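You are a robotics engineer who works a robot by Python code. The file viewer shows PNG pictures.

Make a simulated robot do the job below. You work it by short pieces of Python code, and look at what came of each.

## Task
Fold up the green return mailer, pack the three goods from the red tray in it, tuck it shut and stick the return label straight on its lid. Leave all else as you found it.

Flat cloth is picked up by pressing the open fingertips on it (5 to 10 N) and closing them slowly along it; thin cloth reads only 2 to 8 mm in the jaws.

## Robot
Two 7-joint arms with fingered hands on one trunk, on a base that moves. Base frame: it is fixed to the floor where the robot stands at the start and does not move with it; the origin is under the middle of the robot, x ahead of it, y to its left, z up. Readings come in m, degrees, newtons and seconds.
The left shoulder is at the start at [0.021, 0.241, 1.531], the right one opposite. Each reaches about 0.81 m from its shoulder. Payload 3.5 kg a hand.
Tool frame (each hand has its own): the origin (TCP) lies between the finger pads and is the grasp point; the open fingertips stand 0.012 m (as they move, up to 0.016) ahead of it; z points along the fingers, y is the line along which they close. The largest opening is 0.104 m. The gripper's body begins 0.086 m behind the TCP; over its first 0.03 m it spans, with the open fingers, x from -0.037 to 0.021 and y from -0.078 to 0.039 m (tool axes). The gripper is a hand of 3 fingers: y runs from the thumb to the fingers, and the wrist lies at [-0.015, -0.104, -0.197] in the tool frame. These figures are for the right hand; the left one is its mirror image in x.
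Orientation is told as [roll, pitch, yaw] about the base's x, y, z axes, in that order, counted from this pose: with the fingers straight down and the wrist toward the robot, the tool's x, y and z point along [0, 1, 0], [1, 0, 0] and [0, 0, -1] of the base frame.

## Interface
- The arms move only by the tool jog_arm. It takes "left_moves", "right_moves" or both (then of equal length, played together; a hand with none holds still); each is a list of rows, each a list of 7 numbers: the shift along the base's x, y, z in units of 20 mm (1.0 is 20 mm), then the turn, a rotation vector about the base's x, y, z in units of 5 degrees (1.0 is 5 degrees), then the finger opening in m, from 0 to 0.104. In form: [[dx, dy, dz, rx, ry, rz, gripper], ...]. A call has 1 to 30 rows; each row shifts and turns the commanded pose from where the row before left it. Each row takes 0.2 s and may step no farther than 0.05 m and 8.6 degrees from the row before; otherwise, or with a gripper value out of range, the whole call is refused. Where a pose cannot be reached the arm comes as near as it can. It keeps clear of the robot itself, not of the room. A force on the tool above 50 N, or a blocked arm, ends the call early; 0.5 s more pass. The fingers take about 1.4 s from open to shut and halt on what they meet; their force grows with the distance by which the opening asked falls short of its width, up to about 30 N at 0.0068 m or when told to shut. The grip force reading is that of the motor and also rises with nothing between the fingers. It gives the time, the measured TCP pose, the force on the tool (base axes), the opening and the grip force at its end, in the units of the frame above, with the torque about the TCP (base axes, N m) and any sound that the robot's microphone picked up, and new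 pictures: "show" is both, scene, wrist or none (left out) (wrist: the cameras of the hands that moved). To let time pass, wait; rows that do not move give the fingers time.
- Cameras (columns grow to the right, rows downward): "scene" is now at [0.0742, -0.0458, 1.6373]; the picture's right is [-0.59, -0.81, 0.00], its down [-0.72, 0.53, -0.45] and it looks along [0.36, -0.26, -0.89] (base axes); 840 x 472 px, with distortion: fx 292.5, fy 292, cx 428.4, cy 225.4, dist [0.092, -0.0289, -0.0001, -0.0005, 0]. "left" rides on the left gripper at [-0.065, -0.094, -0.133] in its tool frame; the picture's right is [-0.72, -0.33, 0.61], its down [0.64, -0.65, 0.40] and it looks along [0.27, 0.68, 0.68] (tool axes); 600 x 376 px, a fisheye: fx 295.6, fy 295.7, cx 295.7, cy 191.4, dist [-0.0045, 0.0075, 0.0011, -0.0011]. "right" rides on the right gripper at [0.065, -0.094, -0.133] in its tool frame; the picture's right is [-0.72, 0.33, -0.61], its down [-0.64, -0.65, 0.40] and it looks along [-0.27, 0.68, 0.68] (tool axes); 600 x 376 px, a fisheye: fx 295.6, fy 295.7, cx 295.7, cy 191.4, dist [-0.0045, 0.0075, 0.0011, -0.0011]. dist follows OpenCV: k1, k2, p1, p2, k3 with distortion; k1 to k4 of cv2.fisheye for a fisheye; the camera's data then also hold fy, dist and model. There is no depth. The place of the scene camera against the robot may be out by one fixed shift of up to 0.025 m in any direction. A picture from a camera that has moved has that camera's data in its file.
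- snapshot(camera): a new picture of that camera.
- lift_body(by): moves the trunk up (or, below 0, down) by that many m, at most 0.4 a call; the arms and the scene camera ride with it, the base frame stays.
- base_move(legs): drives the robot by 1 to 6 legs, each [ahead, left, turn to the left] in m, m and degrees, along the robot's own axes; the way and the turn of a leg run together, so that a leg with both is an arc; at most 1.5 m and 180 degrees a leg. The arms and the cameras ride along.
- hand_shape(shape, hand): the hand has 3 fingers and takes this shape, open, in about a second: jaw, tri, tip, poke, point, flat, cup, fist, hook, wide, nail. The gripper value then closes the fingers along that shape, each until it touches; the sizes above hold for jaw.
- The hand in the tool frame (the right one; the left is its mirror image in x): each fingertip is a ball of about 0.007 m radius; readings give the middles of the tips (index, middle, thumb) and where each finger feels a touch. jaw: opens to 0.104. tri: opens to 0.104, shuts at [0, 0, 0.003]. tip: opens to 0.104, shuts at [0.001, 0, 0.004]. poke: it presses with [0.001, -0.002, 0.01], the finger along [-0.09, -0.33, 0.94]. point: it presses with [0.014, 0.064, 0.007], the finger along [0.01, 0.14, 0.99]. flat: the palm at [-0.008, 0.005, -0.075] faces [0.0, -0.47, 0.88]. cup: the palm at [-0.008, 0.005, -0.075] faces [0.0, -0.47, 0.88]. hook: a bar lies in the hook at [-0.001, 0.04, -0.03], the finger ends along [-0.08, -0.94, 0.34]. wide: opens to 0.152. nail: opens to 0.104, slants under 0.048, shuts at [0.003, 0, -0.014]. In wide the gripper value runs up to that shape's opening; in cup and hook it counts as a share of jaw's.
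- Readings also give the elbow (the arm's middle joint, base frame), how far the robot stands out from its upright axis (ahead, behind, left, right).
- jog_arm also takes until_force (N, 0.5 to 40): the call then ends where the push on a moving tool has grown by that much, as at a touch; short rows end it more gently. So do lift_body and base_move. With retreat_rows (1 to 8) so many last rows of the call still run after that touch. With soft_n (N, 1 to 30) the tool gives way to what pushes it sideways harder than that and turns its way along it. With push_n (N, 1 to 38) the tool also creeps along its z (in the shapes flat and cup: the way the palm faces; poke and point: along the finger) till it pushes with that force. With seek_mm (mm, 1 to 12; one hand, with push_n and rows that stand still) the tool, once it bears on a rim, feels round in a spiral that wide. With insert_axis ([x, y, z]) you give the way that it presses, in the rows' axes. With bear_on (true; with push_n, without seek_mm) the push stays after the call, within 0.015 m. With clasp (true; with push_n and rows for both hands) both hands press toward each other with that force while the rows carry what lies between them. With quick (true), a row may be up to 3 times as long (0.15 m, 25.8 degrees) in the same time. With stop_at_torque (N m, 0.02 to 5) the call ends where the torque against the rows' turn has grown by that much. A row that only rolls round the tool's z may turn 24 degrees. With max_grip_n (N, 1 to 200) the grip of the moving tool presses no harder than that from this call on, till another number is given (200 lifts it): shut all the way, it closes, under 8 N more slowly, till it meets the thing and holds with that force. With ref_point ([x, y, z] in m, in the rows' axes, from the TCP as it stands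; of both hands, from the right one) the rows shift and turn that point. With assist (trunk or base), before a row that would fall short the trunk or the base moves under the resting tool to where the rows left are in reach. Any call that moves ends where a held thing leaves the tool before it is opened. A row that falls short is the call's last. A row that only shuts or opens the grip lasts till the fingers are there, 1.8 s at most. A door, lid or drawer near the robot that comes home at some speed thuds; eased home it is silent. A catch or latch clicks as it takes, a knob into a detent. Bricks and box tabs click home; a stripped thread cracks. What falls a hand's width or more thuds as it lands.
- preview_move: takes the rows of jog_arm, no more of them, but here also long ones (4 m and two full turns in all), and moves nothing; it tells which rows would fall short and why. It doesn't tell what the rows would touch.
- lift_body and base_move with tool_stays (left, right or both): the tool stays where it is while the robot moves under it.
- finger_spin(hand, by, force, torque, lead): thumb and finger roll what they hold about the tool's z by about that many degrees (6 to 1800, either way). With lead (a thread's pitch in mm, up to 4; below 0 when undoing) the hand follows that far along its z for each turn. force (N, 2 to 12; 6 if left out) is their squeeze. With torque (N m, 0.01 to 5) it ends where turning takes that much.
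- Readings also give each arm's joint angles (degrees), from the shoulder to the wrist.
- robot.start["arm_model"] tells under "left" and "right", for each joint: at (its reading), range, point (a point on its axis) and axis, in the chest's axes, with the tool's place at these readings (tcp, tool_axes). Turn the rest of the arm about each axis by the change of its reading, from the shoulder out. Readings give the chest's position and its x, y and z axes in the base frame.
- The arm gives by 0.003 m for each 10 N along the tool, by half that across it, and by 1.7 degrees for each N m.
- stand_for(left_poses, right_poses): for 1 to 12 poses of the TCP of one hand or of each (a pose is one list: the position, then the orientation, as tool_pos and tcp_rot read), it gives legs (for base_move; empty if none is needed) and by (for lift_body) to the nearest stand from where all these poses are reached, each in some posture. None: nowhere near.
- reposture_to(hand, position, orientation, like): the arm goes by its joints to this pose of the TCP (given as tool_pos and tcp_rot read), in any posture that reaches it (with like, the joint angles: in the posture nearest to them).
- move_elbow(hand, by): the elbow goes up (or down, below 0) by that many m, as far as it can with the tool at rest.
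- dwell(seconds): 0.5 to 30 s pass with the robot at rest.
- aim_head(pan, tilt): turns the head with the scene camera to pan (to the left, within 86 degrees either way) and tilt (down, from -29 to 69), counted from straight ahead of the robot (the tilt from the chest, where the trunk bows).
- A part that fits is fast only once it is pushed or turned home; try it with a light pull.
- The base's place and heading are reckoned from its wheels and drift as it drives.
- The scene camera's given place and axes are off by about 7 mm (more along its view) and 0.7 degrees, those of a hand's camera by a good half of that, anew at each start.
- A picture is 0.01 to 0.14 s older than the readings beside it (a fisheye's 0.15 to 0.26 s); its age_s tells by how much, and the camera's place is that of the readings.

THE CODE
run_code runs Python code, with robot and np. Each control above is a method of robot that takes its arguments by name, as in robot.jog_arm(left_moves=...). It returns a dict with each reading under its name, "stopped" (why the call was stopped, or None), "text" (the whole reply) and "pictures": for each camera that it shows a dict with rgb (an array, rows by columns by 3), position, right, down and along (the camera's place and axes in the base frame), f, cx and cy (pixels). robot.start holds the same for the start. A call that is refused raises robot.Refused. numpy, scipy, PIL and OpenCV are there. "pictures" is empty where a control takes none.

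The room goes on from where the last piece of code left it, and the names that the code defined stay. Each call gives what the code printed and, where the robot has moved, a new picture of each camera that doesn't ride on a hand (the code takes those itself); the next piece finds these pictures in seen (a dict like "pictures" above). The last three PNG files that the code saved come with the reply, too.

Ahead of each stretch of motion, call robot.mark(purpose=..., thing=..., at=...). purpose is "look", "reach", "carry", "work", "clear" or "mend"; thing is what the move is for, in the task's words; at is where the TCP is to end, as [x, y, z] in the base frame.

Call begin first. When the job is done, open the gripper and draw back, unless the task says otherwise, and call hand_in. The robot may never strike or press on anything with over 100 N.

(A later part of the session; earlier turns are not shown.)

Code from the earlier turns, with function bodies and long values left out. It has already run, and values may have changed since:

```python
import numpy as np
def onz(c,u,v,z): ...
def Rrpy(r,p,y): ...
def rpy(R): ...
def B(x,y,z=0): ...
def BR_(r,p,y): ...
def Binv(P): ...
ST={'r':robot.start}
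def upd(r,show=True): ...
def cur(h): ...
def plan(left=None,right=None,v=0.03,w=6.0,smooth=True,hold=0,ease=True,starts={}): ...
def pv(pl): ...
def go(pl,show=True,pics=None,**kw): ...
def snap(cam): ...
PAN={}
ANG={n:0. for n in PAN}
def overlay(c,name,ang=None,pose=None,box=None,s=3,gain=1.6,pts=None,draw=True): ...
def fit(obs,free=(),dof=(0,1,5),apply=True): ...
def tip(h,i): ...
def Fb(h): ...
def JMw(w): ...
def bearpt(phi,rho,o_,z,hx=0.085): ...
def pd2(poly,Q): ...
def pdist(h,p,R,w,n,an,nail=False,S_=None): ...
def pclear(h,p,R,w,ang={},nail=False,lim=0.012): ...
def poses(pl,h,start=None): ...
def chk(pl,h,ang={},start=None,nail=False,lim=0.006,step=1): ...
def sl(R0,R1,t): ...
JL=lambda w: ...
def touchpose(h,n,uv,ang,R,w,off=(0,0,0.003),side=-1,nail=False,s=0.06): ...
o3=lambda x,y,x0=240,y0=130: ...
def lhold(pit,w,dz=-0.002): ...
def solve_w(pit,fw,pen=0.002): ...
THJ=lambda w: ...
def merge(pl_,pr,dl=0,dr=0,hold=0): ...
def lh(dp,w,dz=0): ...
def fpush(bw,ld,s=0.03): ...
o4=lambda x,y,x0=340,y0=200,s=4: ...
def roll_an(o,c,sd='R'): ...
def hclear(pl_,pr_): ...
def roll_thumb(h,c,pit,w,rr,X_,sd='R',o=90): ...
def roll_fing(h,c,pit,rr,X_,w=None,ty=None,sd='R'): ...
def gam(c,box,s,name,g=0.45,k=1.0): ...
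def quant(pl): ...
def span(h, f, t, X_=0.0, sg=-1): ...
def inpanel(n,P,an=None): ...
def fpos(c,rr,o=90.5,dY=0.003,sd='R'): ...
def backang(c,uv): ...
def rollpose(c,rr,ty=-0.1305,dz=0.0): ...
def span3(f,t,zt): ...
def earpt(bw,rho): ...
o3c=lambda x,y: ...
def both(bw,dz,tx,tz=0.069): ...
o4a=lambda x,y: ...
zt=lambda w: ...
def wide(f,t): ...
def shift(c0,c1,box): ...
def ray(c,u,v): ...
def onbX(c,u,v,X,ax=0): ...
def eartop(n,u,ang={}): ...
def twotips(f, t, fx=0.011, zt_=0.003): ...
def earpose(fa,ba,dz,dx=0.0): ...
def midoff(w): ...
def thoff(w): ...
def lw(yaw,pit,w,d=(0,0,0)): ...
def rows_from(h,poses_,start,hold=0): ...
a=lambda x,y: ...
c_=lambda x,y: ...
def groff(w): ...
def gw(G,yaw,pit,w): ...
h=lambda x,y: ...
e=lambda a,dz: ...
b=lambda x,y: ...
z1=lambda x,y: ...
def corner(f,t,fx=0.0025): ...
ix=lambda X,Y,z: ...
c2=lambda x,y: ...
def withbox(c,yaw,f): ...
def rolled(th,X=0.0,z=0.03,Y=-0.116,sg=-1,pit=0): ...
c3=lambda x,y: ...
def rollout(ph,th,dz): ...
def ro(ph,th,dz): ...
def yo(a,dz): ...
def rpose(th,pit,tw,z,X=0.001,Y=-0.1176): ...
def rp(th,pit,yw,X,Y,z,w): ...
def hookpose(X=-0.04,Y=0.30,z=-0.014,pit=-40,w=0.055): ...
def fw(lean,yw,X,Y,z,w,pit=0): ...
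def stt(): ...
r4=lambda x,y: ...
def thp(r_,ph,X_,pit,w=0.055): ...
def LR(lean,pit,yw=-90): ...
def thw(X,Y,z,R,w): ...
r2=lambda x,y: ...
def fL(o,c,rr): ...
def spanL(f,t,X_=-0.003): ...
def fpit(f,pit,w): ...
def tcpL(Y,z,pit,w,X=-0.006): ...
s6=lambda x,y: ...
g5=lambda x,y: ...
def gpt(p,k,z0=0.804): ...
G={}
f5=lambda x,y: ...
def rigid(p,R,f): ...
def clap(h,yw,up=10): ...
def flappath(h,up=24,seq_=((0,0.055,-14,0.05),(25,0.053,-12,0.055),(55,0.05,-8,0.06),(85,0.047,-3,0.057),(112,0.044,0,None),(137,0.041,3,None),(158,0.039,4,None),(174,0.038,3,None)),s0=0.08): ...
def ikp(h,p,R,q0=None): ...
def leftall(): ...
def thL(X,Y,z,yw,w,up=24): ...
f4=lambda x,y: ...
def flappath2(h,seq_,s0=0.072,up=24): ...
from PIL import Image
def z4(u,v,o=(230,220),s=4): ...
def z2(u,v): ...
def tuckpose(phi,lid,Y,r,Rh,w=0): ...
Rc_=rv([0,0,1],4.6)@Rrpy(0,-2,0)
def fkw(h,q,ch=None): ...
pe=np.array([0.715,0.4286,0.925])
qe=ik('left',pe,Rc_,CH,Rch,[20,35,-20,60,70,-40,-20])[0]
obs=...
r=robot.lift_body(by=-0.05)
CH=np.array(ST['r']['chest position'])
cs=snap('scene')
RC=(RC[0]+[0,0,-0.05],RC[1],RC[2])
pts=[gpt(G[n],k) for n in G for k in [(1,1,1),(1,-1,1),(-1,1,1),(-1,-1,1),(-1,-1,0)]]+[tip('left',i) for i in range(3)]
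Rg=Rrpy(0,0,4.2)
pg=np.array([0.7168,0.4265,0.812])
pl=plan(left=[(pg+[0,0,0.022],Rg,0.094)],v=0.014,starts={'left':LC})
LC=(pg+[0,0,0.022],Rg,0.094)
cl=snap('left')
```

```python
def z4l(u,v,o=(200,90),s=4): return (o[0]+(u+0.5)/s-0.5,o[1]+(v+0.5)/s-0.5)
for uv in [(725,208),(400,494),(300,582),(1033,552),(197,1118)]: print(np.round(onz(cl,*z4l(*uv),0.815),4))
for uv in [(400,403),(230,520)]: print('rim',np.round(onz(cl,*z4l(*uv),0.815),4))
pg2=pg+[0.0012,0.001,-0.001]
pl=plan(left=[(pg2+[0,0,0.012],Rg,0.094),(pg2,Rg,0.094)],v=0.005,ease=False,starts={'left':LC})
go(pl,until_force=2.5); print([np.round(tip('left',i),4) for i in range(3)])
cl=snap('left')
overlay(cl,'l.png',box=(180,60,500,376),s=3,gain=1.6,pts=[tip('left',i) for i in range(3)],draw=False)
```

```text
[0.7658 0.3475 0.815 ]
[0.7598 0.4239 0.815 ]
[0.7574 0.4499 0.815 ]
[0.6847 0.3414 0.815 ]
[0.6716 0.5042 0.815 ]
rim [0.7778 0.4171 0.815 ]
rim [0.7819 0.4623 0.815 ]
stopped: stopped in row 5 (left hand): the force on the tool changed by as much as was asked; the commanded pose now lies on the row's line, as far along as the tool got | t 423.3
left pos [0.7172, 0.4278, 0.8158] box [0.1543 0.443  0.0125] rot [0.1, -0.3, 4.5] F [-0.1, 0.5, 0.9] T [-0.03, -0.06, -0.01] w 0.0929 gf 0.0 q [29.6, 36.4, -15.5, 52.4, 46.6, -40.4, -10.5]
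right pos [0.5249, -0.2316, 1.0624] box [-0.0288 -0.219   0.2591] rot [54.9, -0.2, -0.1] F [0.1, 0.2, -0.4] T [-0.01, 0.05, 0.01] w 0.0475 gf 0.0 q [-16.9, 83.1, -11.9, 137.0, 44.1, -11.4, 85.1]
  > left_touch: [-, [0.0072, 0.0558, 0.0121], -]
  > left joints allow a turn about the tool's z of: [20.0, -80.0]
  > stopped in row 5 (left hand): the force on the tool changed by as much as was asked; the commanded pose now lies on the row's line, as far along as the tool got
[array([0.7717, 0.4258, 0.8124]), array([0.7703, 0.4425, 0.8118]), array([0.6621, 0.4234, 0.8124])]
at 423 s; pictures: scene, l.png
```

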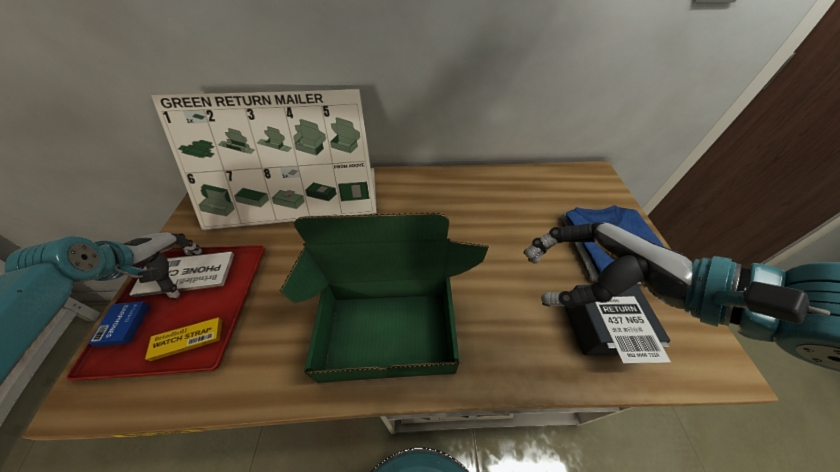

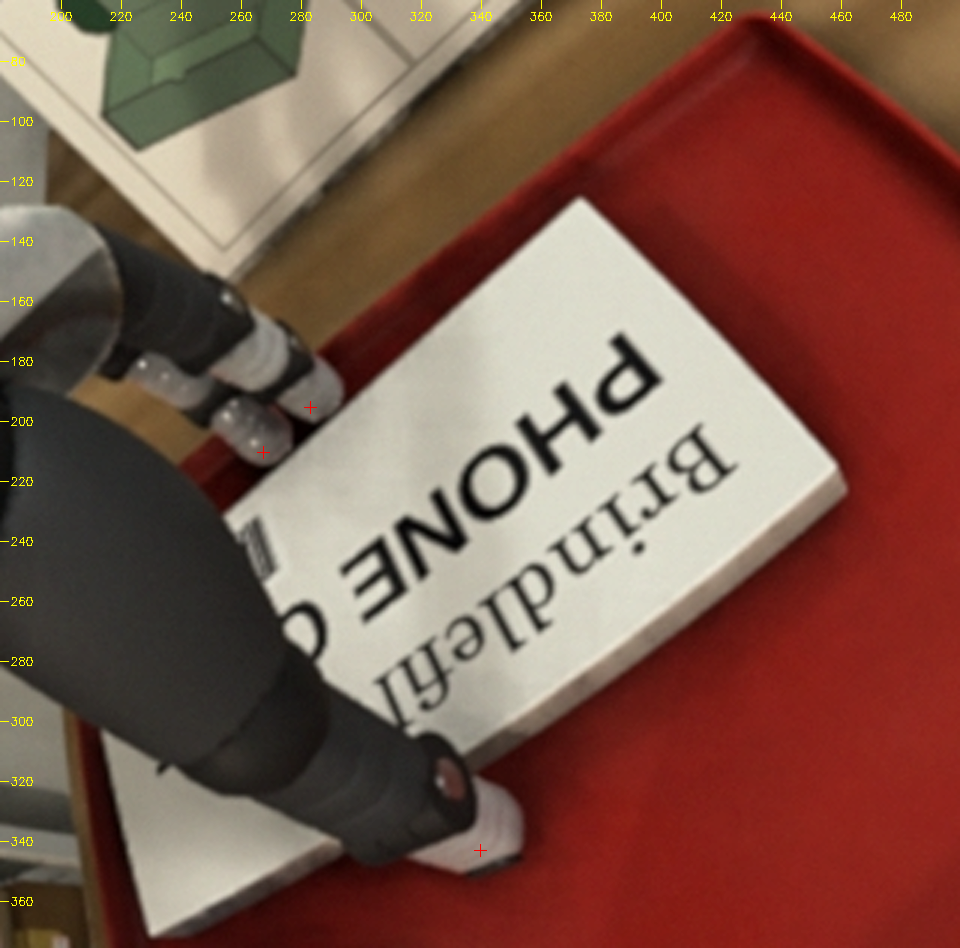

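```python
p0,R0=cur('left')
robot.mark(purpose='reach',thing='phone case',at=p0.tolist())
pl={'left_moves':[[-0.02,0,0.04,0,0,0,0.085],[0,0,0,0,0,0,0.07]]}
go(pl,max_grip_n=10)
cl=snap('left')
overlay(cl,'l.png',box=(180,60,500,376),s=3,gain=1.6,pts=[tip('left',i) for i in range(3)],draw=False)
p0,R0=cur('left'); Rb0=BR_(0,0,0)
wl=[(p0+[-0.003,0,0.03],R0,0.07),(np.array([0.61,0.33,0.905]),sl(R0,Rb0,0.4),0.07),(B(-0.078,0.17,0.115),Rb0,0.07),(B(-0.06,0.04,0.113),Rb0,0.07),(B(-0.014,0.003,0.098),Rb0,0.07),(B(-0.004,0.002,0.045),Rb0,0.07)]
pl=plan(left=wl,v=[0.014,0.034,0.036,0.032,0.02,0.016]); pv(pl); chk(pl,'left',{},lim=0.012)
def objclear(pl,h,half,off,ang={},start=None,lim=0.012):
    k=np.array([[a,b,c] for a in np.linspace(-1,1,9) for b in np.linspace(-1,1,7) for c in (-1,1)])*half+off
    S_=np.c_[k,np.zeros(len(k))]; an={**ANG,**ang}
    for i,(p,R,g) in enumerate(poses(pl,h,start)):
        o={n:round(float(pdist(h,p,R,g,n,an,S_=S_).min()),3) for n in PAN}
        o={n:v for n,v in o.items() if v<lim}
        if o: print('  obj',i,np.round(Binv(p),3),o)
objclear(pl,'left',np.array([0.083,0.042,0.0056]),np.array([-0.002,0,0.0065]),lim=0.02)
```

```text
stopped: None | t 424.6
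left pos [0.7175, 0.4259, 0.816] box [0.1546 0.4412 0.0127] rot [0.1, -0.2, 4.5] F [1.5, 0.3, -0.7] T [0.0, 0.0, -0.03] w 0.0786 gf 9.7 q [29.2, 36.5, -15.4, 53.1, 46.4, -40.7, -10.0]
right pos [0.5247, -0.2323, 1.0626] box [-0.029  -0.2197  0.2593] rot [54.9, -0.2, -0.1] F [0.0, -0.5, -1.3] T [0.01, 0.02, 0.0] w 0.0475 gf 0.0 q [-16.9, 83.1, -11.9, 137.0, 44.1, -11.4, 85.1]
  > left_touch: [[-0.0059, 0.0412, 0.0037], [0.0112, 0.0432, 0.0055], [-0.0005, -0.0404, 0.0028]]
  > left joints allow a turn about the tool's z of: [20.0, -80.0]
25 rows: every row is in reach
left fingertips at the last pose, as now bent (base frame): [[0.599, -0.017, 0.845], [0.6, 0.0, 0.844], [0.508, -0.009, 0.846]]
   0 [0.154 0.441 0.02 ] 0.07 {'tray': -0.009, 'table': 0.012}
   1 [0.153 0.441 0.033] 0.07 {'tray': -0.008}
   2 [0.15  0.441 0.046] 0.07 {'tray': 0.004}
   3 [0.137 0.429 0.061] 0.07 {'tray': 0.019}
at 425 s; pictures: scene, l.png
```

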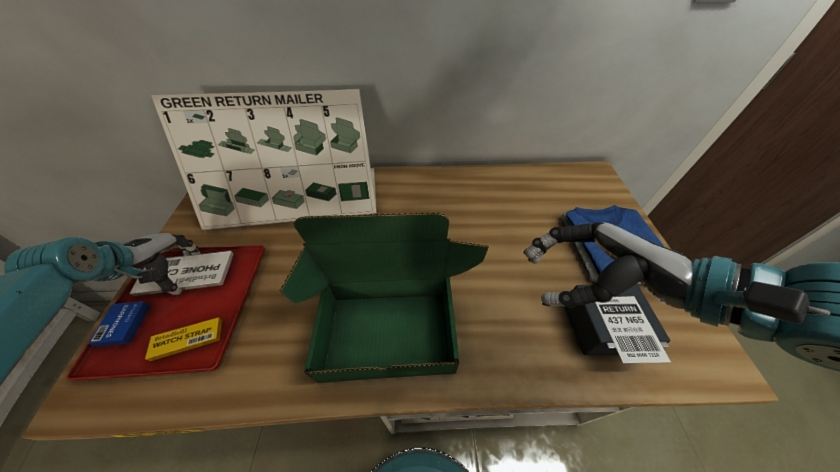

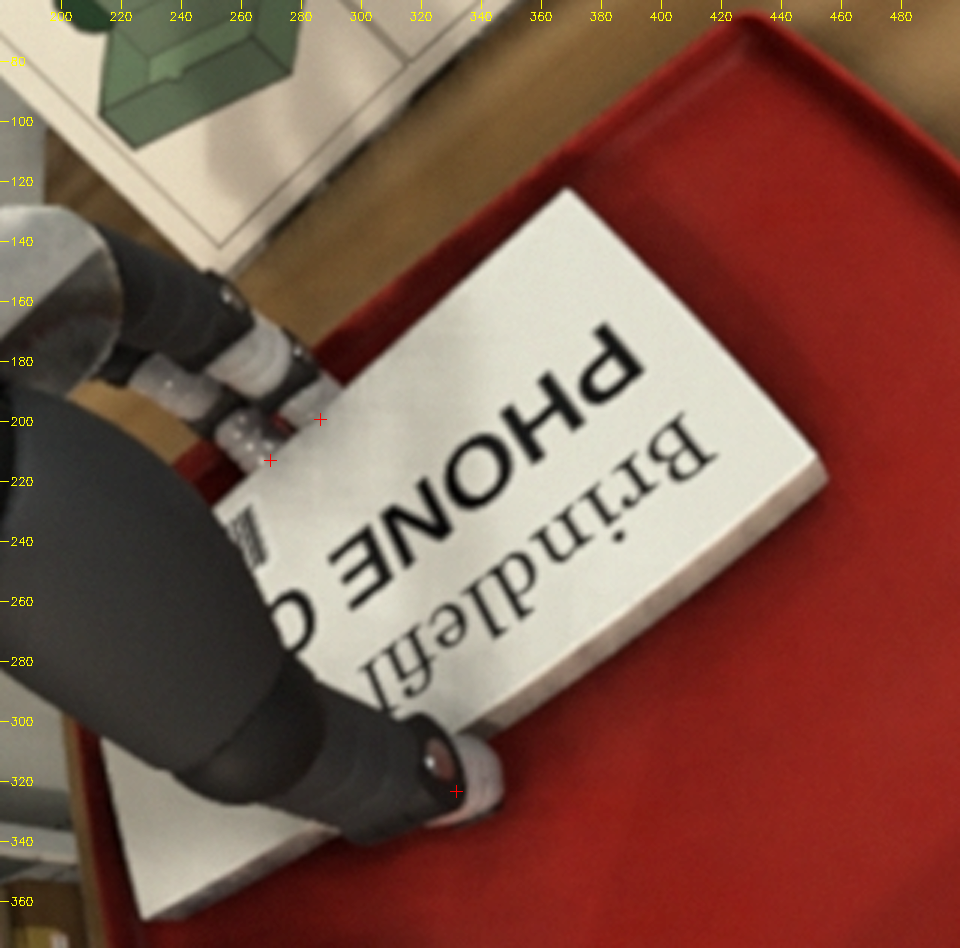

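```python
robot.mark(purpose='carry',thing='phone case',at=B(-0.004,0.002,0.012).tolist())
pl=plan(left=wl[:4],v=[0.012,0.032,0.034,0.028]); go(pl); LC=wl[3]
cl=snap('left'); cs=snap('scene')
overlay(cl,'l.png',s=2,gain=1.5)
overlay(cs,'s.png',box=(230,190,530,400),s=4,gain=1.4)
```

```text
stopped: None | t 429.7
left pos [0.4984, 0.0292, 0.9171] box [-0.0589  0.0414  0.1138] rot [-0.1, 0.2, -1.2] F [-0.5, -0.2, -1.2] T [0.01, 0.03, 0.0] w 0.0785 gf 10.4 q [-1.1, 12.2, -43.3, 131.0, -19.2, -91.5, 39.2]
right pos [0.5247, -0.2323, 1.0626] box [-0.029  -0.2197  0.2593] rot [54.9, -0.2, -0.1] F [0.2, -0.2, -0.9] T [0.02, 0.0, 0.02] w 0.0475 gf 0.1 q [-16.9, 83.1, -12.0, 137.0, 44.1, -11.4, 85.1]
  > left_touch: [[-0.0062, 0.0424, 0.0042], [0.0117, 0.0419, 0.004], [0.0, -0.0397, 0.0026]]
  > left joints allow a turn about the tool's z of: [280.0, -10.0]
at 430 s; pictures: scene, l.png, s.png
```

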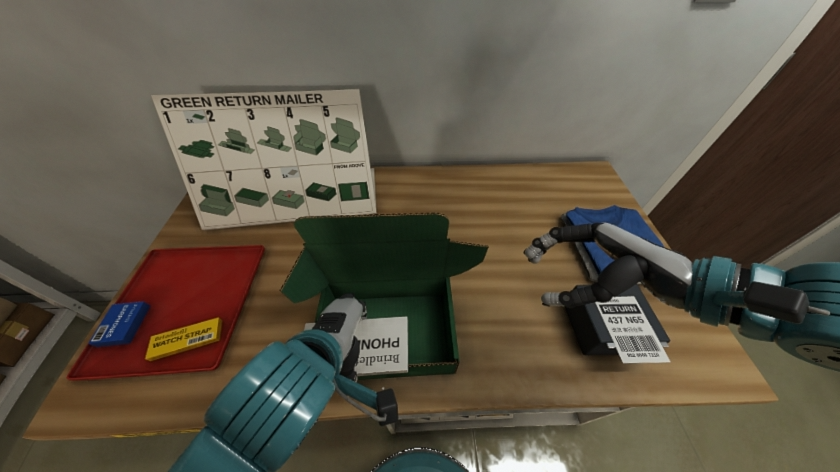

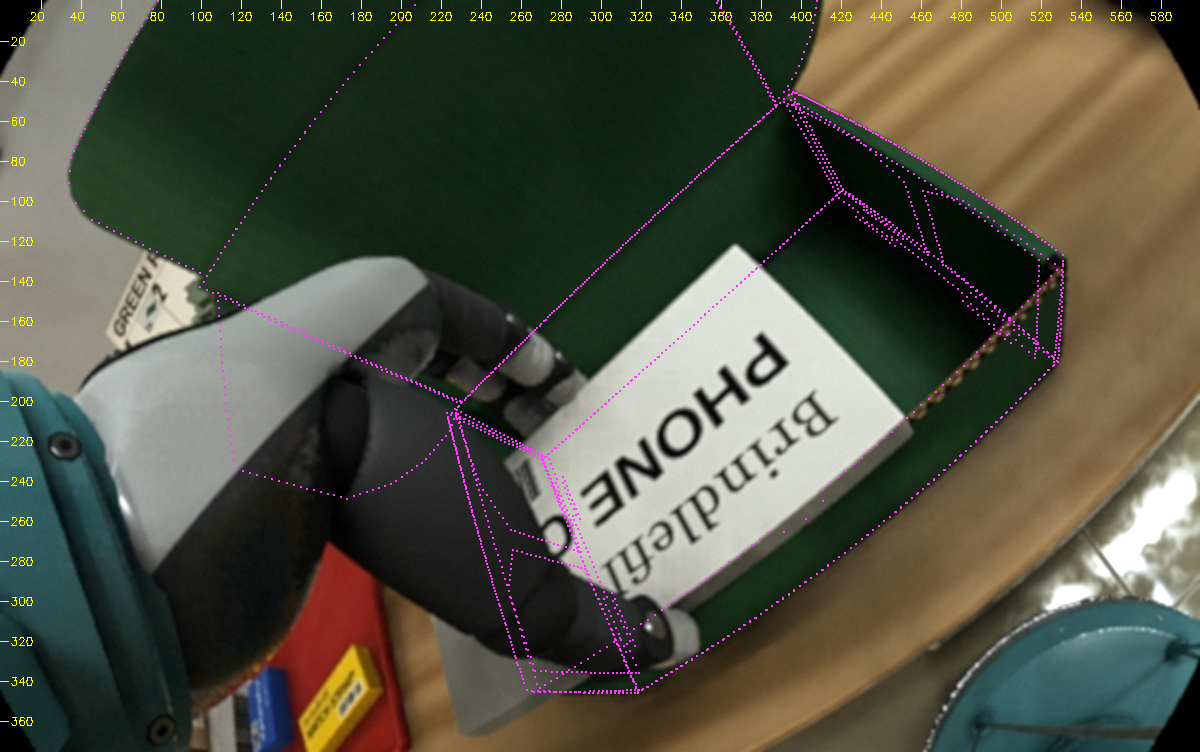

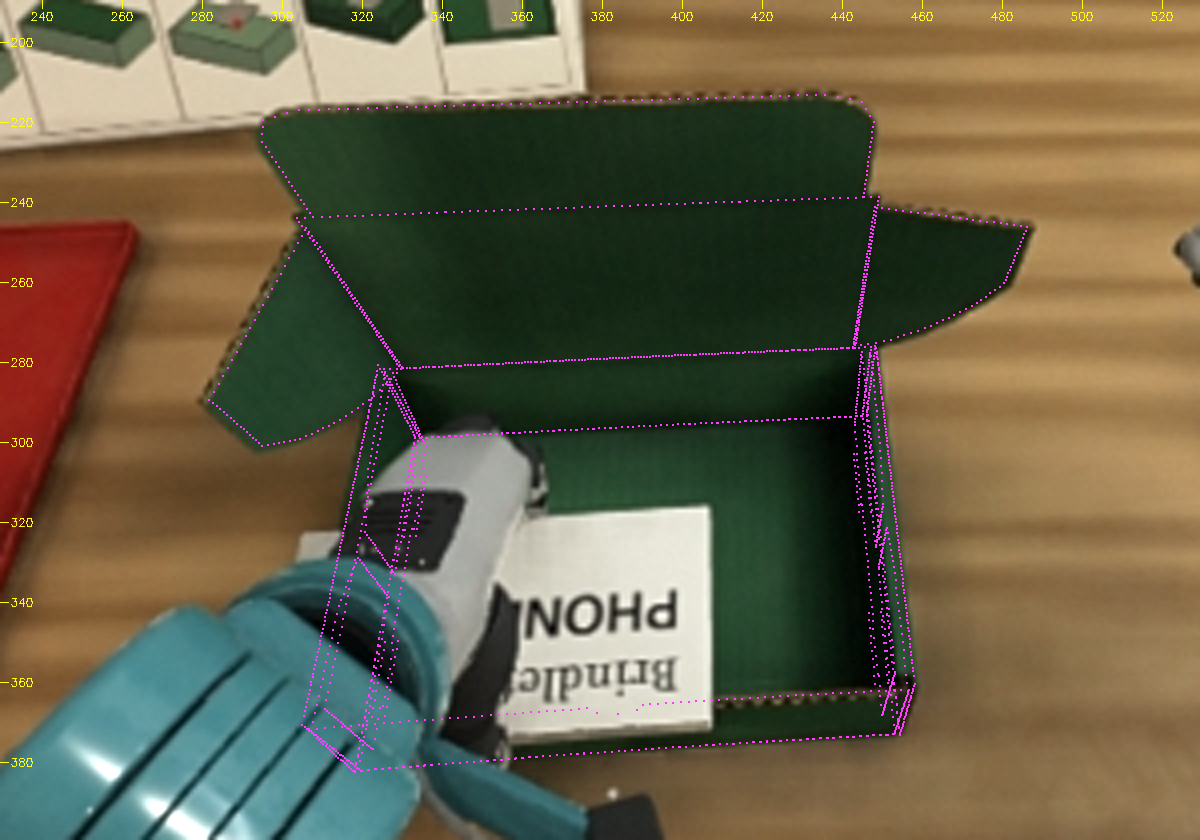

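```python
w2=[(B(-0.014,0.002,0.099),Rb0,0.07),(B(-0.005,0.0,0.06),Rb0,0.07),(B(-0.003,0.0,0.024),Rb0,0.07)]
pl=plan(left=w2,v=[0.02,0.016,0.012],starts={'left':LC}); pv(pl); chk(pl,'left',{},LC,lim=0.012)
print(pclear('left',B(-0.003,0,0.012),Rb0,0.094,{},lim=0.02))
go(pl,show=False); LC=w2[-1]; print(ST['r']['stopped'],Fb('left'))
pl=plan(left=[(B(-0.003,0,0.009),Rb0,0.07)],v=0.004,ease=False,starts={'left':LC})
go(pl,until_force=2.0); stt()
cl=snap('left'); overlay(cl,'l.png',s=2,gain=1.5,draw=False)
```

```text
10 rows: every row is in reach
left fingertips at the last pose, as now bent (base frame): [[0.599, -0.019, 0.824], [0.601, -0.002, 0.823], [0.509, -0.011, 0.825]]
   8 [-0.003 -0.     0.029] 0.07 {'table': 0.021}
   9 [-0.003 -0.     0.024] 0.07 {'table': 0.016}
{'base': (0.002, 50), 'front': (0.0116, 35), 'back': (0.0099, 45), 'table': 0.004}
None [ 0.0098 -0.6999 -0.9   ]
stopped: stopped in row 4 (left hand): the force on the tool changed by as much as was asked; the commanded pose now lies on the row's line, as far along as the tool got | t 433.7
left pos [0.5528, -0.0108, 0.8153] box [-0.004   0.0022  0.012 ] rot [-0.1, 0.1, -1.2] F [0.5, -0.5, 0.8] T [-0.02, -0.01, 0.03] w 0.0818 gf 9.8 q [9.0, 9.6, -49.5, 100.9, -17.9, -73.0, 52.0]
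right pos [0.5245, -0.2323, 1.0627] box [-0.0292 -0.2197  0.2594] rot [54.9, -0.2, -0.1] F [0.0, 0.7, 0.2] T [-0.02, 0.01, 0.02] w 0.0475 gf 0.0 q [-16.9, 83.1, -11.9, 137.0, 44.1, -11.4, 85.2]
  > left_touch: [[-0.0063, 0.0413, 0.0048], [0.0093, 0.0428, 0.0058], [-0.0014, -0.0402, 0.0018]]
  > left joints allow a turn about the tool's z of: [230.0, -20.0]
  > stopped in row 4 (left hand): the force on the tool changed by as much as was asked; the commanded pose now lies on the row's line, as far along as the tool got
FL [ 0.5 -0.5  0.8] FR [-0.   0.7  0.2] L [[0.0421, -0.0038, 0.0067], [0.0437, 0.0126, 0.0076], [-0.0489, 0.0019, 0.0087]] R [[0.0029, -0.2121, 0.2622], [0.0026, -0.222, 0.2477], [-0.0625, -0.2167, 0.2583]]
at 434 s; pictures: scene, l.png
```

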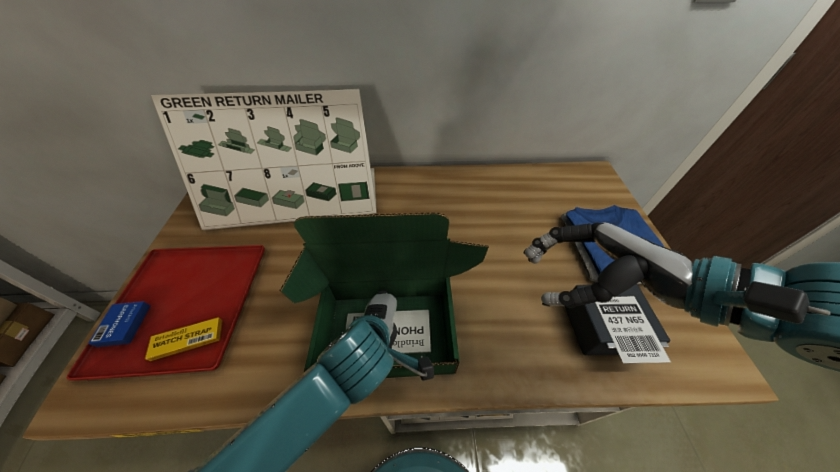

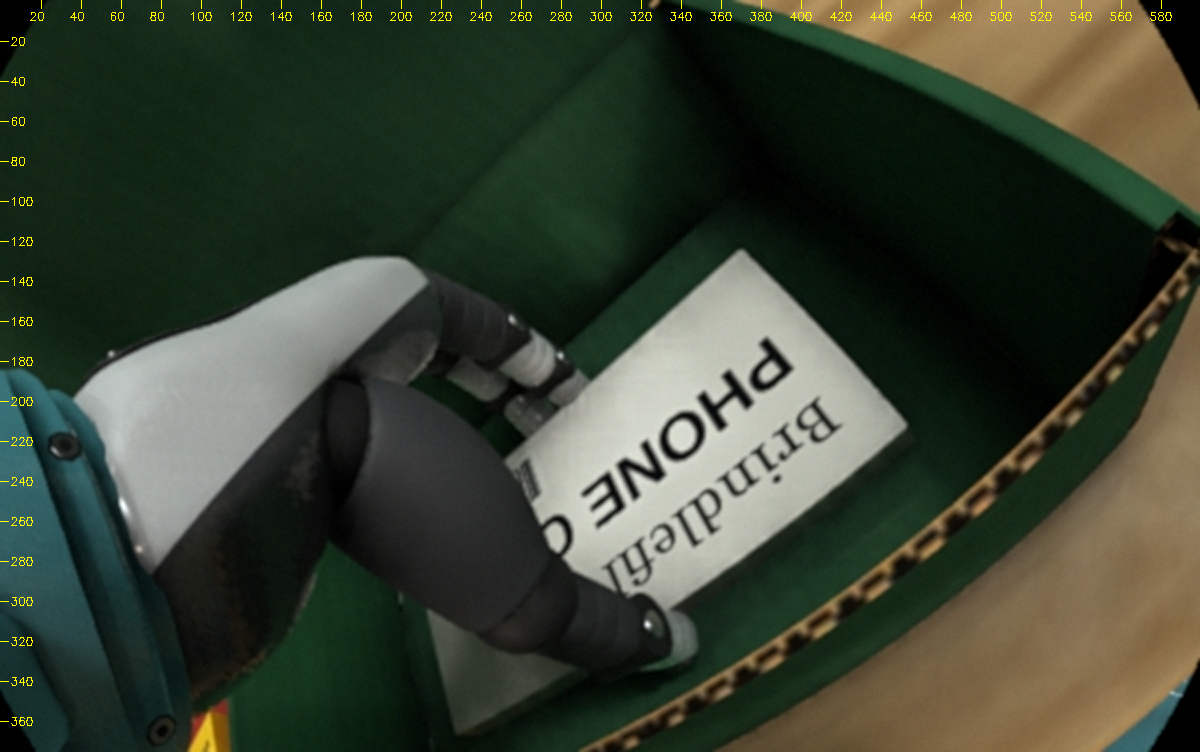

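```python
p0,R0=cur('left')
Re=Rrpy(0,0,2.5); pE=np.array([0.6135,0.4885,0.818])
robot.mark(purpose='clear',thing='phone case',at=B(-0.014,0.01,0.1).tolist())
go({'left_moves':[[0,0,0.02,0,0,0,0.093]]},show=False)
p0,R0=cur('left')
wl=[(B(-0.005,0.002,0.05),Rb0,0.093),(B(-0.016,0.02,0.10),Rb0,0.093),(B(-0.066,0.10,0.112),Rb0,0.093),(B(-0.07,0.19,0.108),Rb0,0.093),(np.array([0.575,0.40,0.89]),Re,0.093),(pE+[0,0,0.042],Re,0.093)]
pl=plan(left=wl,v=[0.016,0.022,0.034,0.038,0.038,0.028]); pv(pl); chk(pl,'left',{},lim=0.012); print(ST['r']['left_gripper_width'],ST['r']['left_touch'] if 'left_touch' in ST['r'] else None)
```

```text
21 rows: every row is in reach
left fingertips at the last pose, as now bent (base frame): [[0.665, 0.484, 0.856], [0.666, 0.501, 0.857], [0.563, 0.485, 0.856]]
   0 [-0.004  0.002  0.019] 0.093 {'base': (0.009, 60), 'front': (0.0114, 35), 'back': (0.0108, 55), 'table': 0.011}
   1 [-0.004  0.002  0.035] 0.093 {'front': (0.0114, 35), 'back': (0.0111, 55), 'lid': (0.0114, 55)}
   2 [-0.005  0.002  0.052] 0.093 {'lid': (0.0101, 45)}
   3 [-0.008  0.006  0.075] 0.093 {'front': (0.0112, 40), 'lid': (0.0101, 45)}
   8 [-0.068  0.13   0.111] 0.093 {'flL': (0.0075, 55)}
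   19 [0.045 0.492 0.062] 0.093 {'tray': 0.02}
   20 [0.05  0.502 0.057] 0.093 {'tray': 0.015}
0.0924 None
at 435 s; pictures: scene
```

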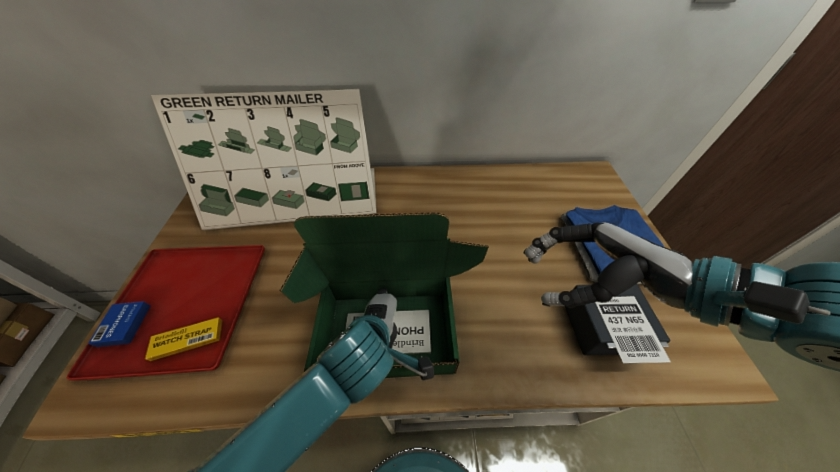

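```python
wl=[(B(-0.005,0.002,0.05),Rb0,0.093),(B(-0.016,0.02,0.10),Rb0,0.093),(B(-0.073,0.10,0.112),Rb0,0.093),(B(-0.078,0.19,0.108),Rb0,0.093),(np.array([0.575,0.40,0.89]),Re,0.093),(pE+[0,0,0.042],Re,0.093)]
pl=plan(left=wl,v=[0.016,0.022,0.034,0.038,0.038,0.028]); r=pv(pl)
if 'every row' in r['text']:
    robot.mark(purpose='reach',thing='earphones',at=pE.tolist())
    go(pl); LC=wl[-1]
    cl=snap('left'); cs=snap('scene')
    pts=[gpt(G['ear'],k) for k in [(1,1,1),(1,-1,1),(-1,1,1),(-1,-1,1),(-1,-1,0)]]+[np.r_[tip('left',i)[:2],0.824] for i in range(3)]
    overlay(cl,'l.png',box=(200,120,520,376),s=4,gain=1.5,pts=pts,draw=False)
    overlay(cs,'s.png',box=(230,190,530,400),s=4,gain=1.4,draw=False)
```

```text
22 rows: every row is in reach
left fingertips at the last pose, as now bent (base frame): [[0.665, 0.484, 0.857], [0.667, 0.501, 0.858], [0.563, 0.485, 0.857]]
stopped: None | t 439.8
left pos [0.6123, 0.4881, 0.8607] box [0.0485 0.5019 0.0574] rot [-0.1, 0.2, 2.7] F [-0.6, 0.1, -0.2] T [-0.02, 0.04, 0.01] w 0.0928 gf 0.1 q [9.9, 67.9, -28.6, 77.5, 70.5, -28.7, 1.7]
right pos [0.5246, -0.2322, 1.0626] box [-0.0291 -0.2196  0.2593] rot [54.9, -0.2, -0.1] F [-0.4, 0.2, 0.3] T [0.01, -0.01, 0.02] w 0.0475 gf 0.1 q [-16.7, 83.0, -12.2, 137.0, 44.2, -11.4, 85.0]
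  > left joints allow a turn about the tool's z of: [0.0, 0.0]
at 440 s; pictures: scene, l.png, s.png
```

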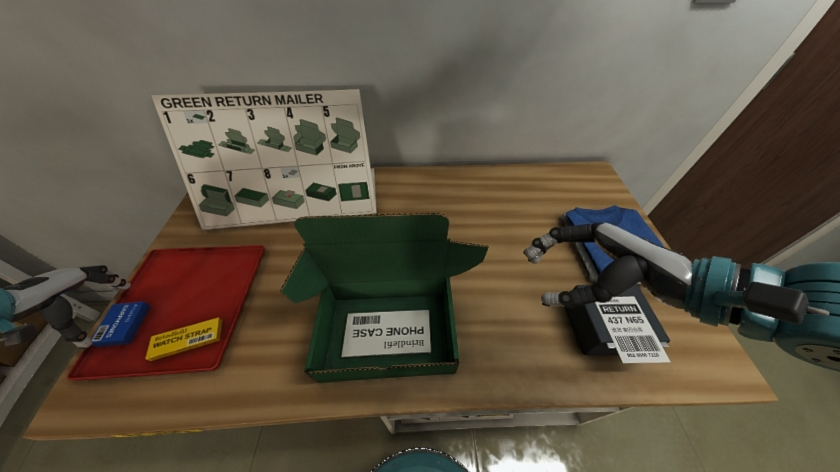

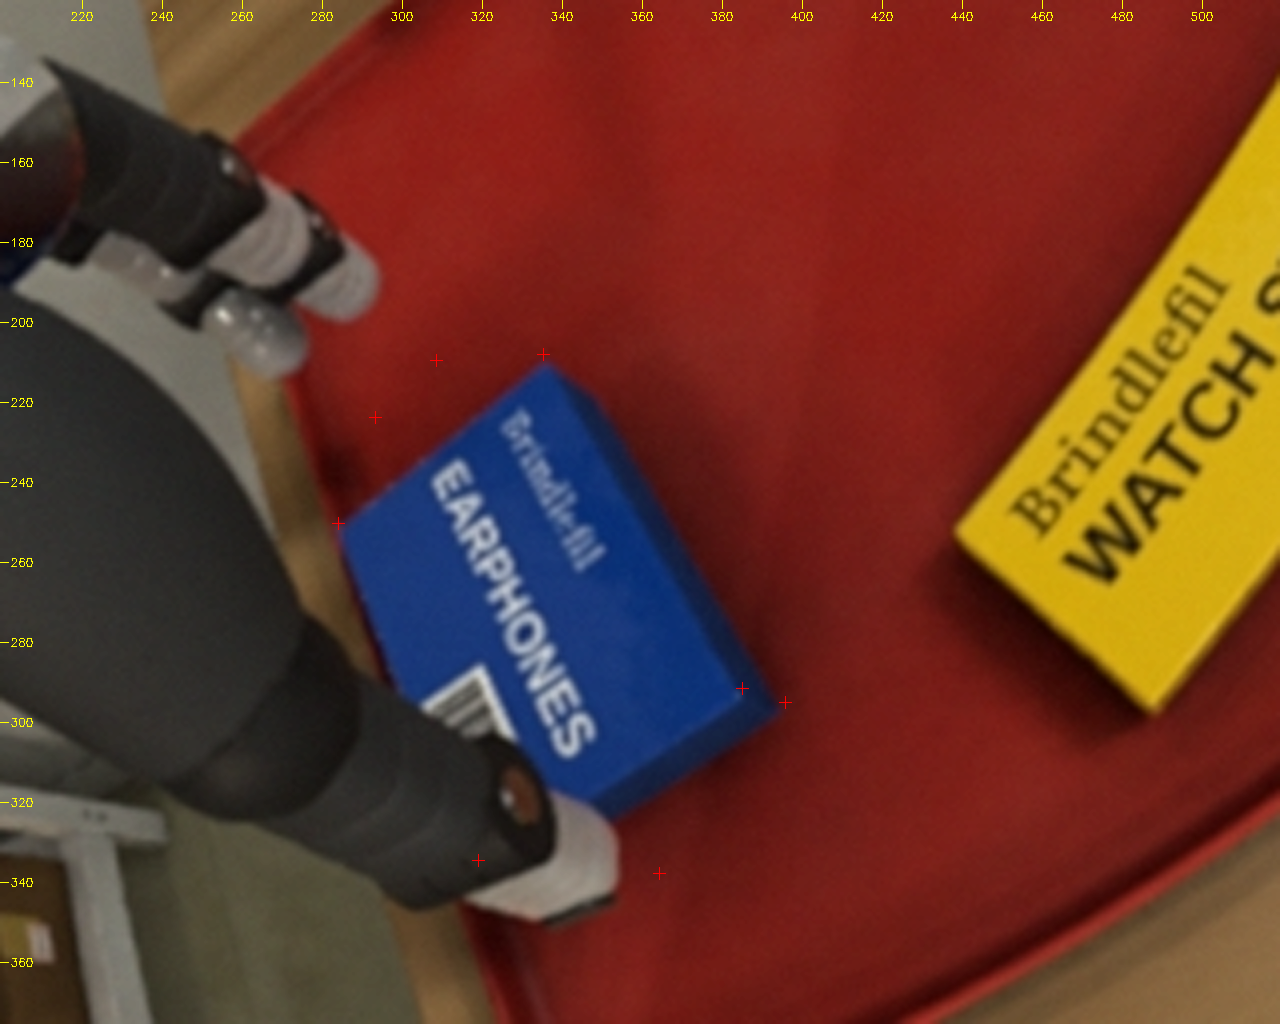

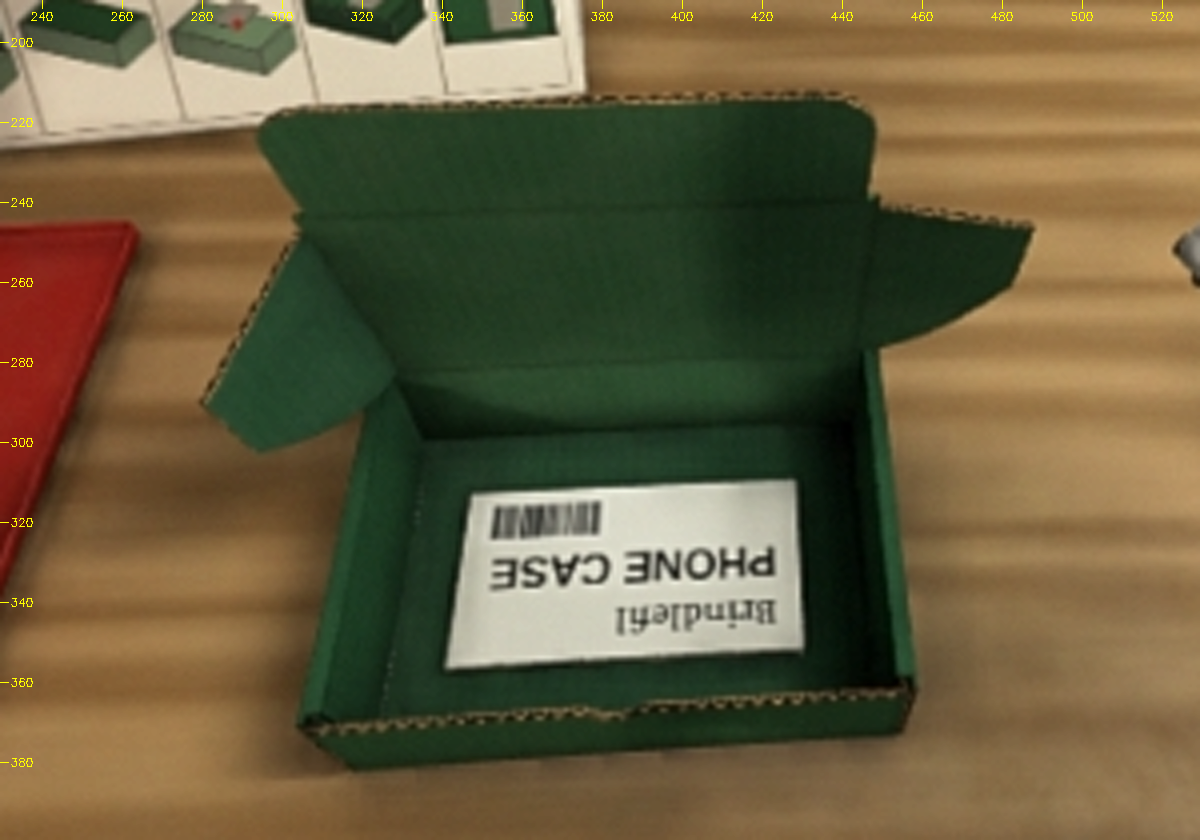

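```python
pE=np.array([0.613,0.4875,0.8185])
pl=plan(left=[(pE,Re,0.093)],v=0.012,starts={'left':LC}); pl['left_moves'].append([0,0,0,0,0,0,0.062])
r=pv(pl)
if 'every row' in r['text']:
    go(pl,max_grip_n=10); LC=(pE,Re,0.062)
    cl=snap('left'); overlay(cl,'l.png',box=(200,120,520,376),s=3,gain=1.5,draw=False)
    wl=[(pE+[0,-0.002,0.032],Re,0.062),(np.array([0.56,0.37,0.905]),Re,0.062),(B(-0.07,0.18,0.118),Rb0,0.062),(B(-0.056,0.09,0.116),Rb0,0.062),(B(-0.014,0.054,0.10),Rb0,0.062),(B(-0.005,0.052,0.065),Rb0,0.062),(B(-0.004,0.052,0.037),Rb0,0.062)]
    pl=plan(left=wl,v=[0.013,0.034,0.036,0.03,0.02,0.016,0.012],starts={'left':LC}); pv(pl); chk(pl,'left',{},LC,lim=0.012)
    objclear(pl,'left',np.array([0.027,0.037,0.01]),np.array([0,0,0.0045]),start=LC,lim=0.015)
```

```text
6 rows: every row is in reach
left fingertips at the last pose, as now bent (base frame): [[0.668, 0.483, 0.815], [0.667, 0.5, 0.815], [0.56, 0.484, 0.816]]
stopped: None | t 442.4
left pos [0.614, 0.4883, 0.8182] box [0.0502 0.5021 0.0149] rot [0.0, 0.2, 2.7] F [-0.2, -0.2, 0.6] T [0.01, -0.02, -0.01] w 0.0703 gf 9.3 q [12.7, 61.0, -30.4, 68.6, 72.3, -26.3, -6.5]
right pos [0.5246, -0.2323, 1.0626] box [-0.0291 -0.2197  0.2593] rot [54.9, -0.2, -0.1] F [0.2, 0.7, 0.3] T [0.03, 0.0, 0.0] w 0.0475 gf 0.0 q [-16.7, 83.0, -12.2, 137.0, 44.2, -11.4, 85.0]
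  > left_touch: [[-0.0061, 0.0385, 0.0038], [0.0114, 0.0382, 0.0041], [-0.0001, -0.0374, 0.0024]]
  > left joints allow a turn about the tool's z of: [0.0, 0.0]
25 rows: every row is in reach
left fingertips at the last pose, as now bent (base frame): [[0.597, 0.032, 0.837], [0.597, 0.049, 0.837], [0.511, 0.039, 0.838]]
   0 [0.049 0.501 0.021] 0.062 {'tray': -0.008, 'table': 0.014}
   1 [0.049 0.501 0.034] 0.062 {'tray': -0.008}
   2 [0.049 0.499 0.046] 0.062 {'tray': 0.005}
   3 [0.045 0.489 0.06 ] 0.062 {'tray': 0.019}
at 442 s; pictures: scene, l.png
```

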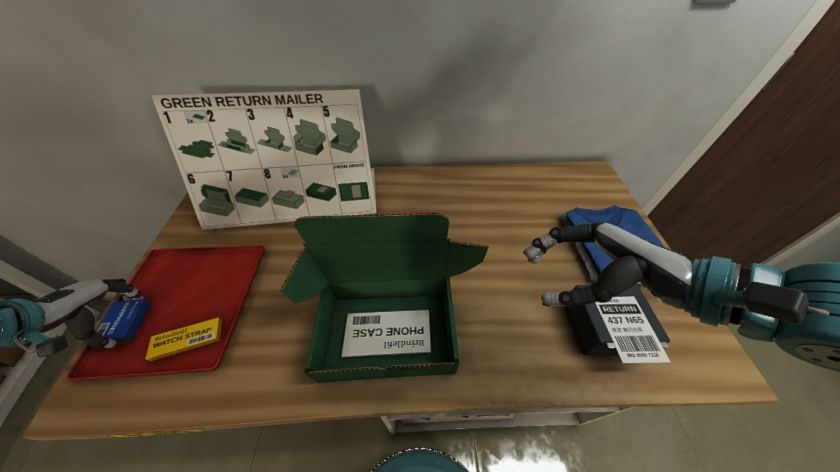

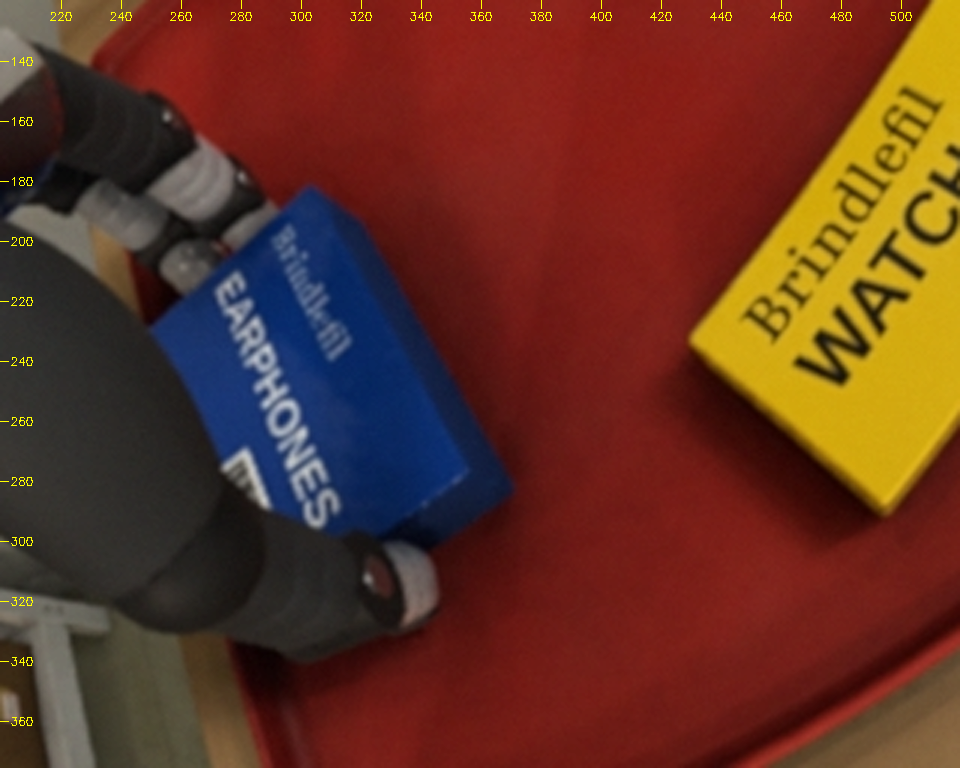

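```python
robot.mark(purpose='carry',thing='earphones',at=B(-0.004,0.052,0.026).tolist())
r=go(pl); LC=wl[-1]
if not r['stopped']:
    pl=plan(left=[(B(-0.004,0.052,0.022),Rb0,0.062)],v=0.004,ease=False,starts={'left':LC})
    go(pl,until_force=2.0); stt()
cl=snap('left'); overlay(cl,'l.png',s=2,gain=1.5,draw=False)
```

```text
stopped: None | t 448.0
left pos [0.5548, 0.0385, 0.8404] box [-0.0027  0.0515  0.0371] rot [0.1, -0.2, -0.7] F [0.4, 0.5, -0.3] T [0.02, -0.01, -0.05] w 0.0683 gf 9.9 q [10.1, 19.5, -49.1, 110.9, -11.3, -76.6, 52.9]
right pos [0.5246, -0.2323, 1.0626] box [-0.0291 -0.2197  0.2593] rot [54.9, -0.2, -0.1] F [0.0, 0.4, -0.4] T [-0.03, 0.01, 0.01] w 0.0475 gf 0.0 q [-17.1, 83.2, -11.7, 137.1, 44.0, -11.4, 85.3]
  > left_touch: [[-0.0064, 0.0389, 0.0039], [0.0108, 0.0372, 0.0035], [-0.001, -0.0383, 0.0035]]
  > left joints allow a turn about the tool's z of: [240.0, -50.0]
stopped: stopped in row 4 (left hand): the force on the tool changed by as much as was asked; the commanded pose now lies on the row's line, as far along as the tool got | t 449.4
left pos [0.5541, 0.038, 0.8292] box [-0.0034  0.051   0.0259] rot [0.1, -0.3, -0.7] F [0.2, 0.0, -0.1] T [-0.01, -0.05, 0.02] w 0.0684 gf 9.7 q [9.6, 19.3, -49.2, 109.0, -12.1, -74.6, 53.4]
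right pos [0.5246, -0.2323, 1.0627] box [-0.0291 -0.2197  0.2594] rot [54.9, -0.2, -0.1] F [0.3, 0.0, 0.0] T [0.0, 0.01, 0.0] w 0.0475 gf 0.0 q [-17.1, 83.2, -11.7, 137.1, 44.0, -11.4, 85.3]
  > left_touch: [[-0.006, 0.0363, 0.0045], [0.0113, 0.0369, 0.0037], [-0.0003, -0.0382, 0.003]]
  > left joints allow a turn about the tool's z of: [240.0, -50.0]
  > stopped in row 4 (left hand): the force on the tool changed by as much as was asked; the commanded pose now lies on the row's line, as far along as the tool got
FL [ 0.2  0.  -0.1] FR [0.3 0.  0. ] L [[0.0392, 0.0451, 0.0223], [0.0382, 0.0619, 0.0219], [-0.0464, 0.0506, 0.0233]] R [[0.003, -0.2121, 0.2622], [0.0027, -0.222, 0.2477], [-0.0624, -0.2167, 0.2583]]
at 449 s; pictures: scene, l.png
```

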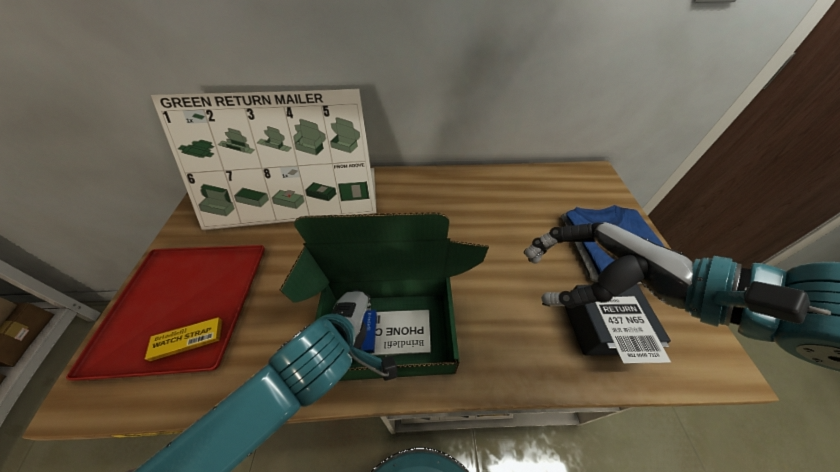

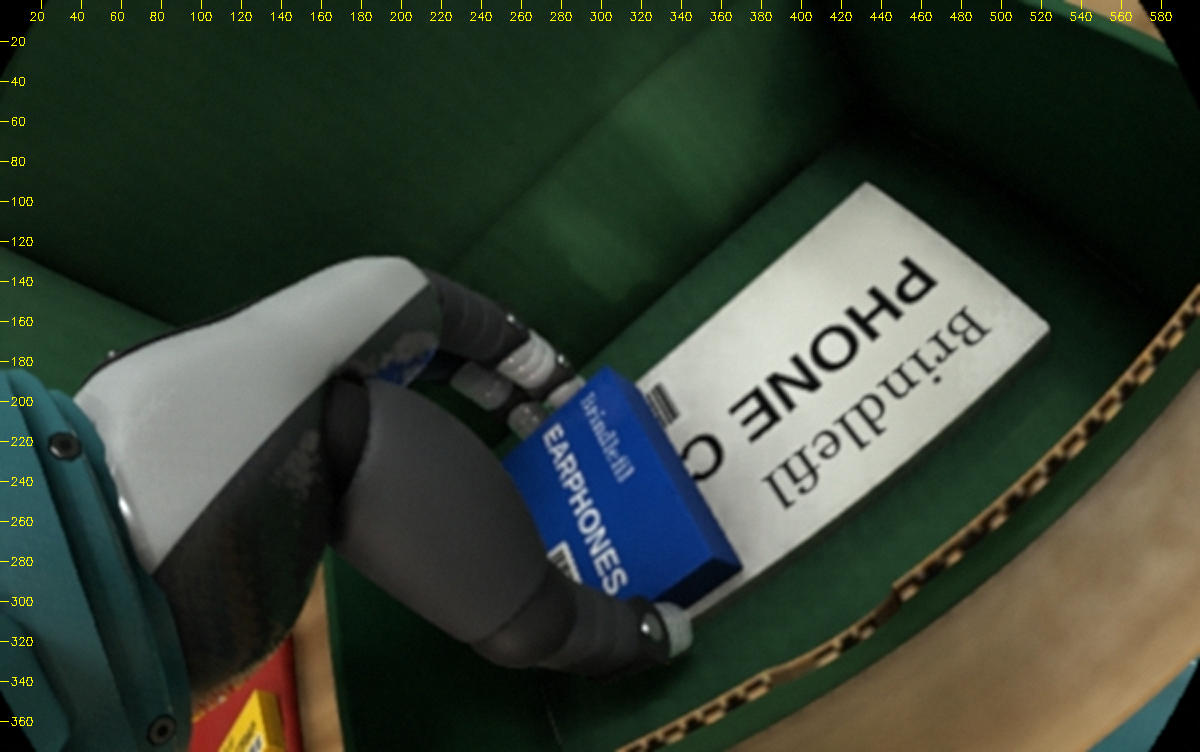

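```python
robot.mark(purpose='clear',thing='earphones',at=B(-0.016,0.06,0.1).tolist())
go({'left_moves':[[0,0,0.0,0,0,0,0.086]]},show=False)
Rs_=Rrpy(0,0,13.9); pS=np.array([0.5755,0.362,0.8165])
wl=[(B(-0.005,0.052,0.06),Rb0,0.086),(B(-0.018,0.06,0.102),Rb0,0.08),(B(-0.062,0.11,0.112),Rb0,0.072),(B(-0.064,0.19,0.106),sl(Rb0,Rs_,0.3),0.066),(np.array([0.55,0.32,0.88]),sl(Rb0,Rs_,0.9),0.062),(pS+[0,0,0.036],Rs_,0.062)]
pl=quant(plan(left=wl,v=[0.016,0.022,0.032,0.036,0.036,0.024])); r=pv(pl); chk(pl,'left',{},lim=0.012)
```

```text
17 rows: every row is in reach
left fingertips at the last pose, as now bent (base frame): [[0.626, 0.368, 0.849], [0.622, 0.385, 0.849], [0.525, 0.351, 0.85]]
   2 [-0.005  0.052  0.065] 0.086 {'lid': (0.0112, 45)}
   7 [-0.063  0.138  0.111] 0.07 {'flL': (0.012, 45)}
   15 [0.009 0.369 0.055] 0.062 {'tray': 0.014}
   16 [0.014 0.375 0.049] 0.062 {'tray': 0.008}
at 451 s; pictures: scene
```

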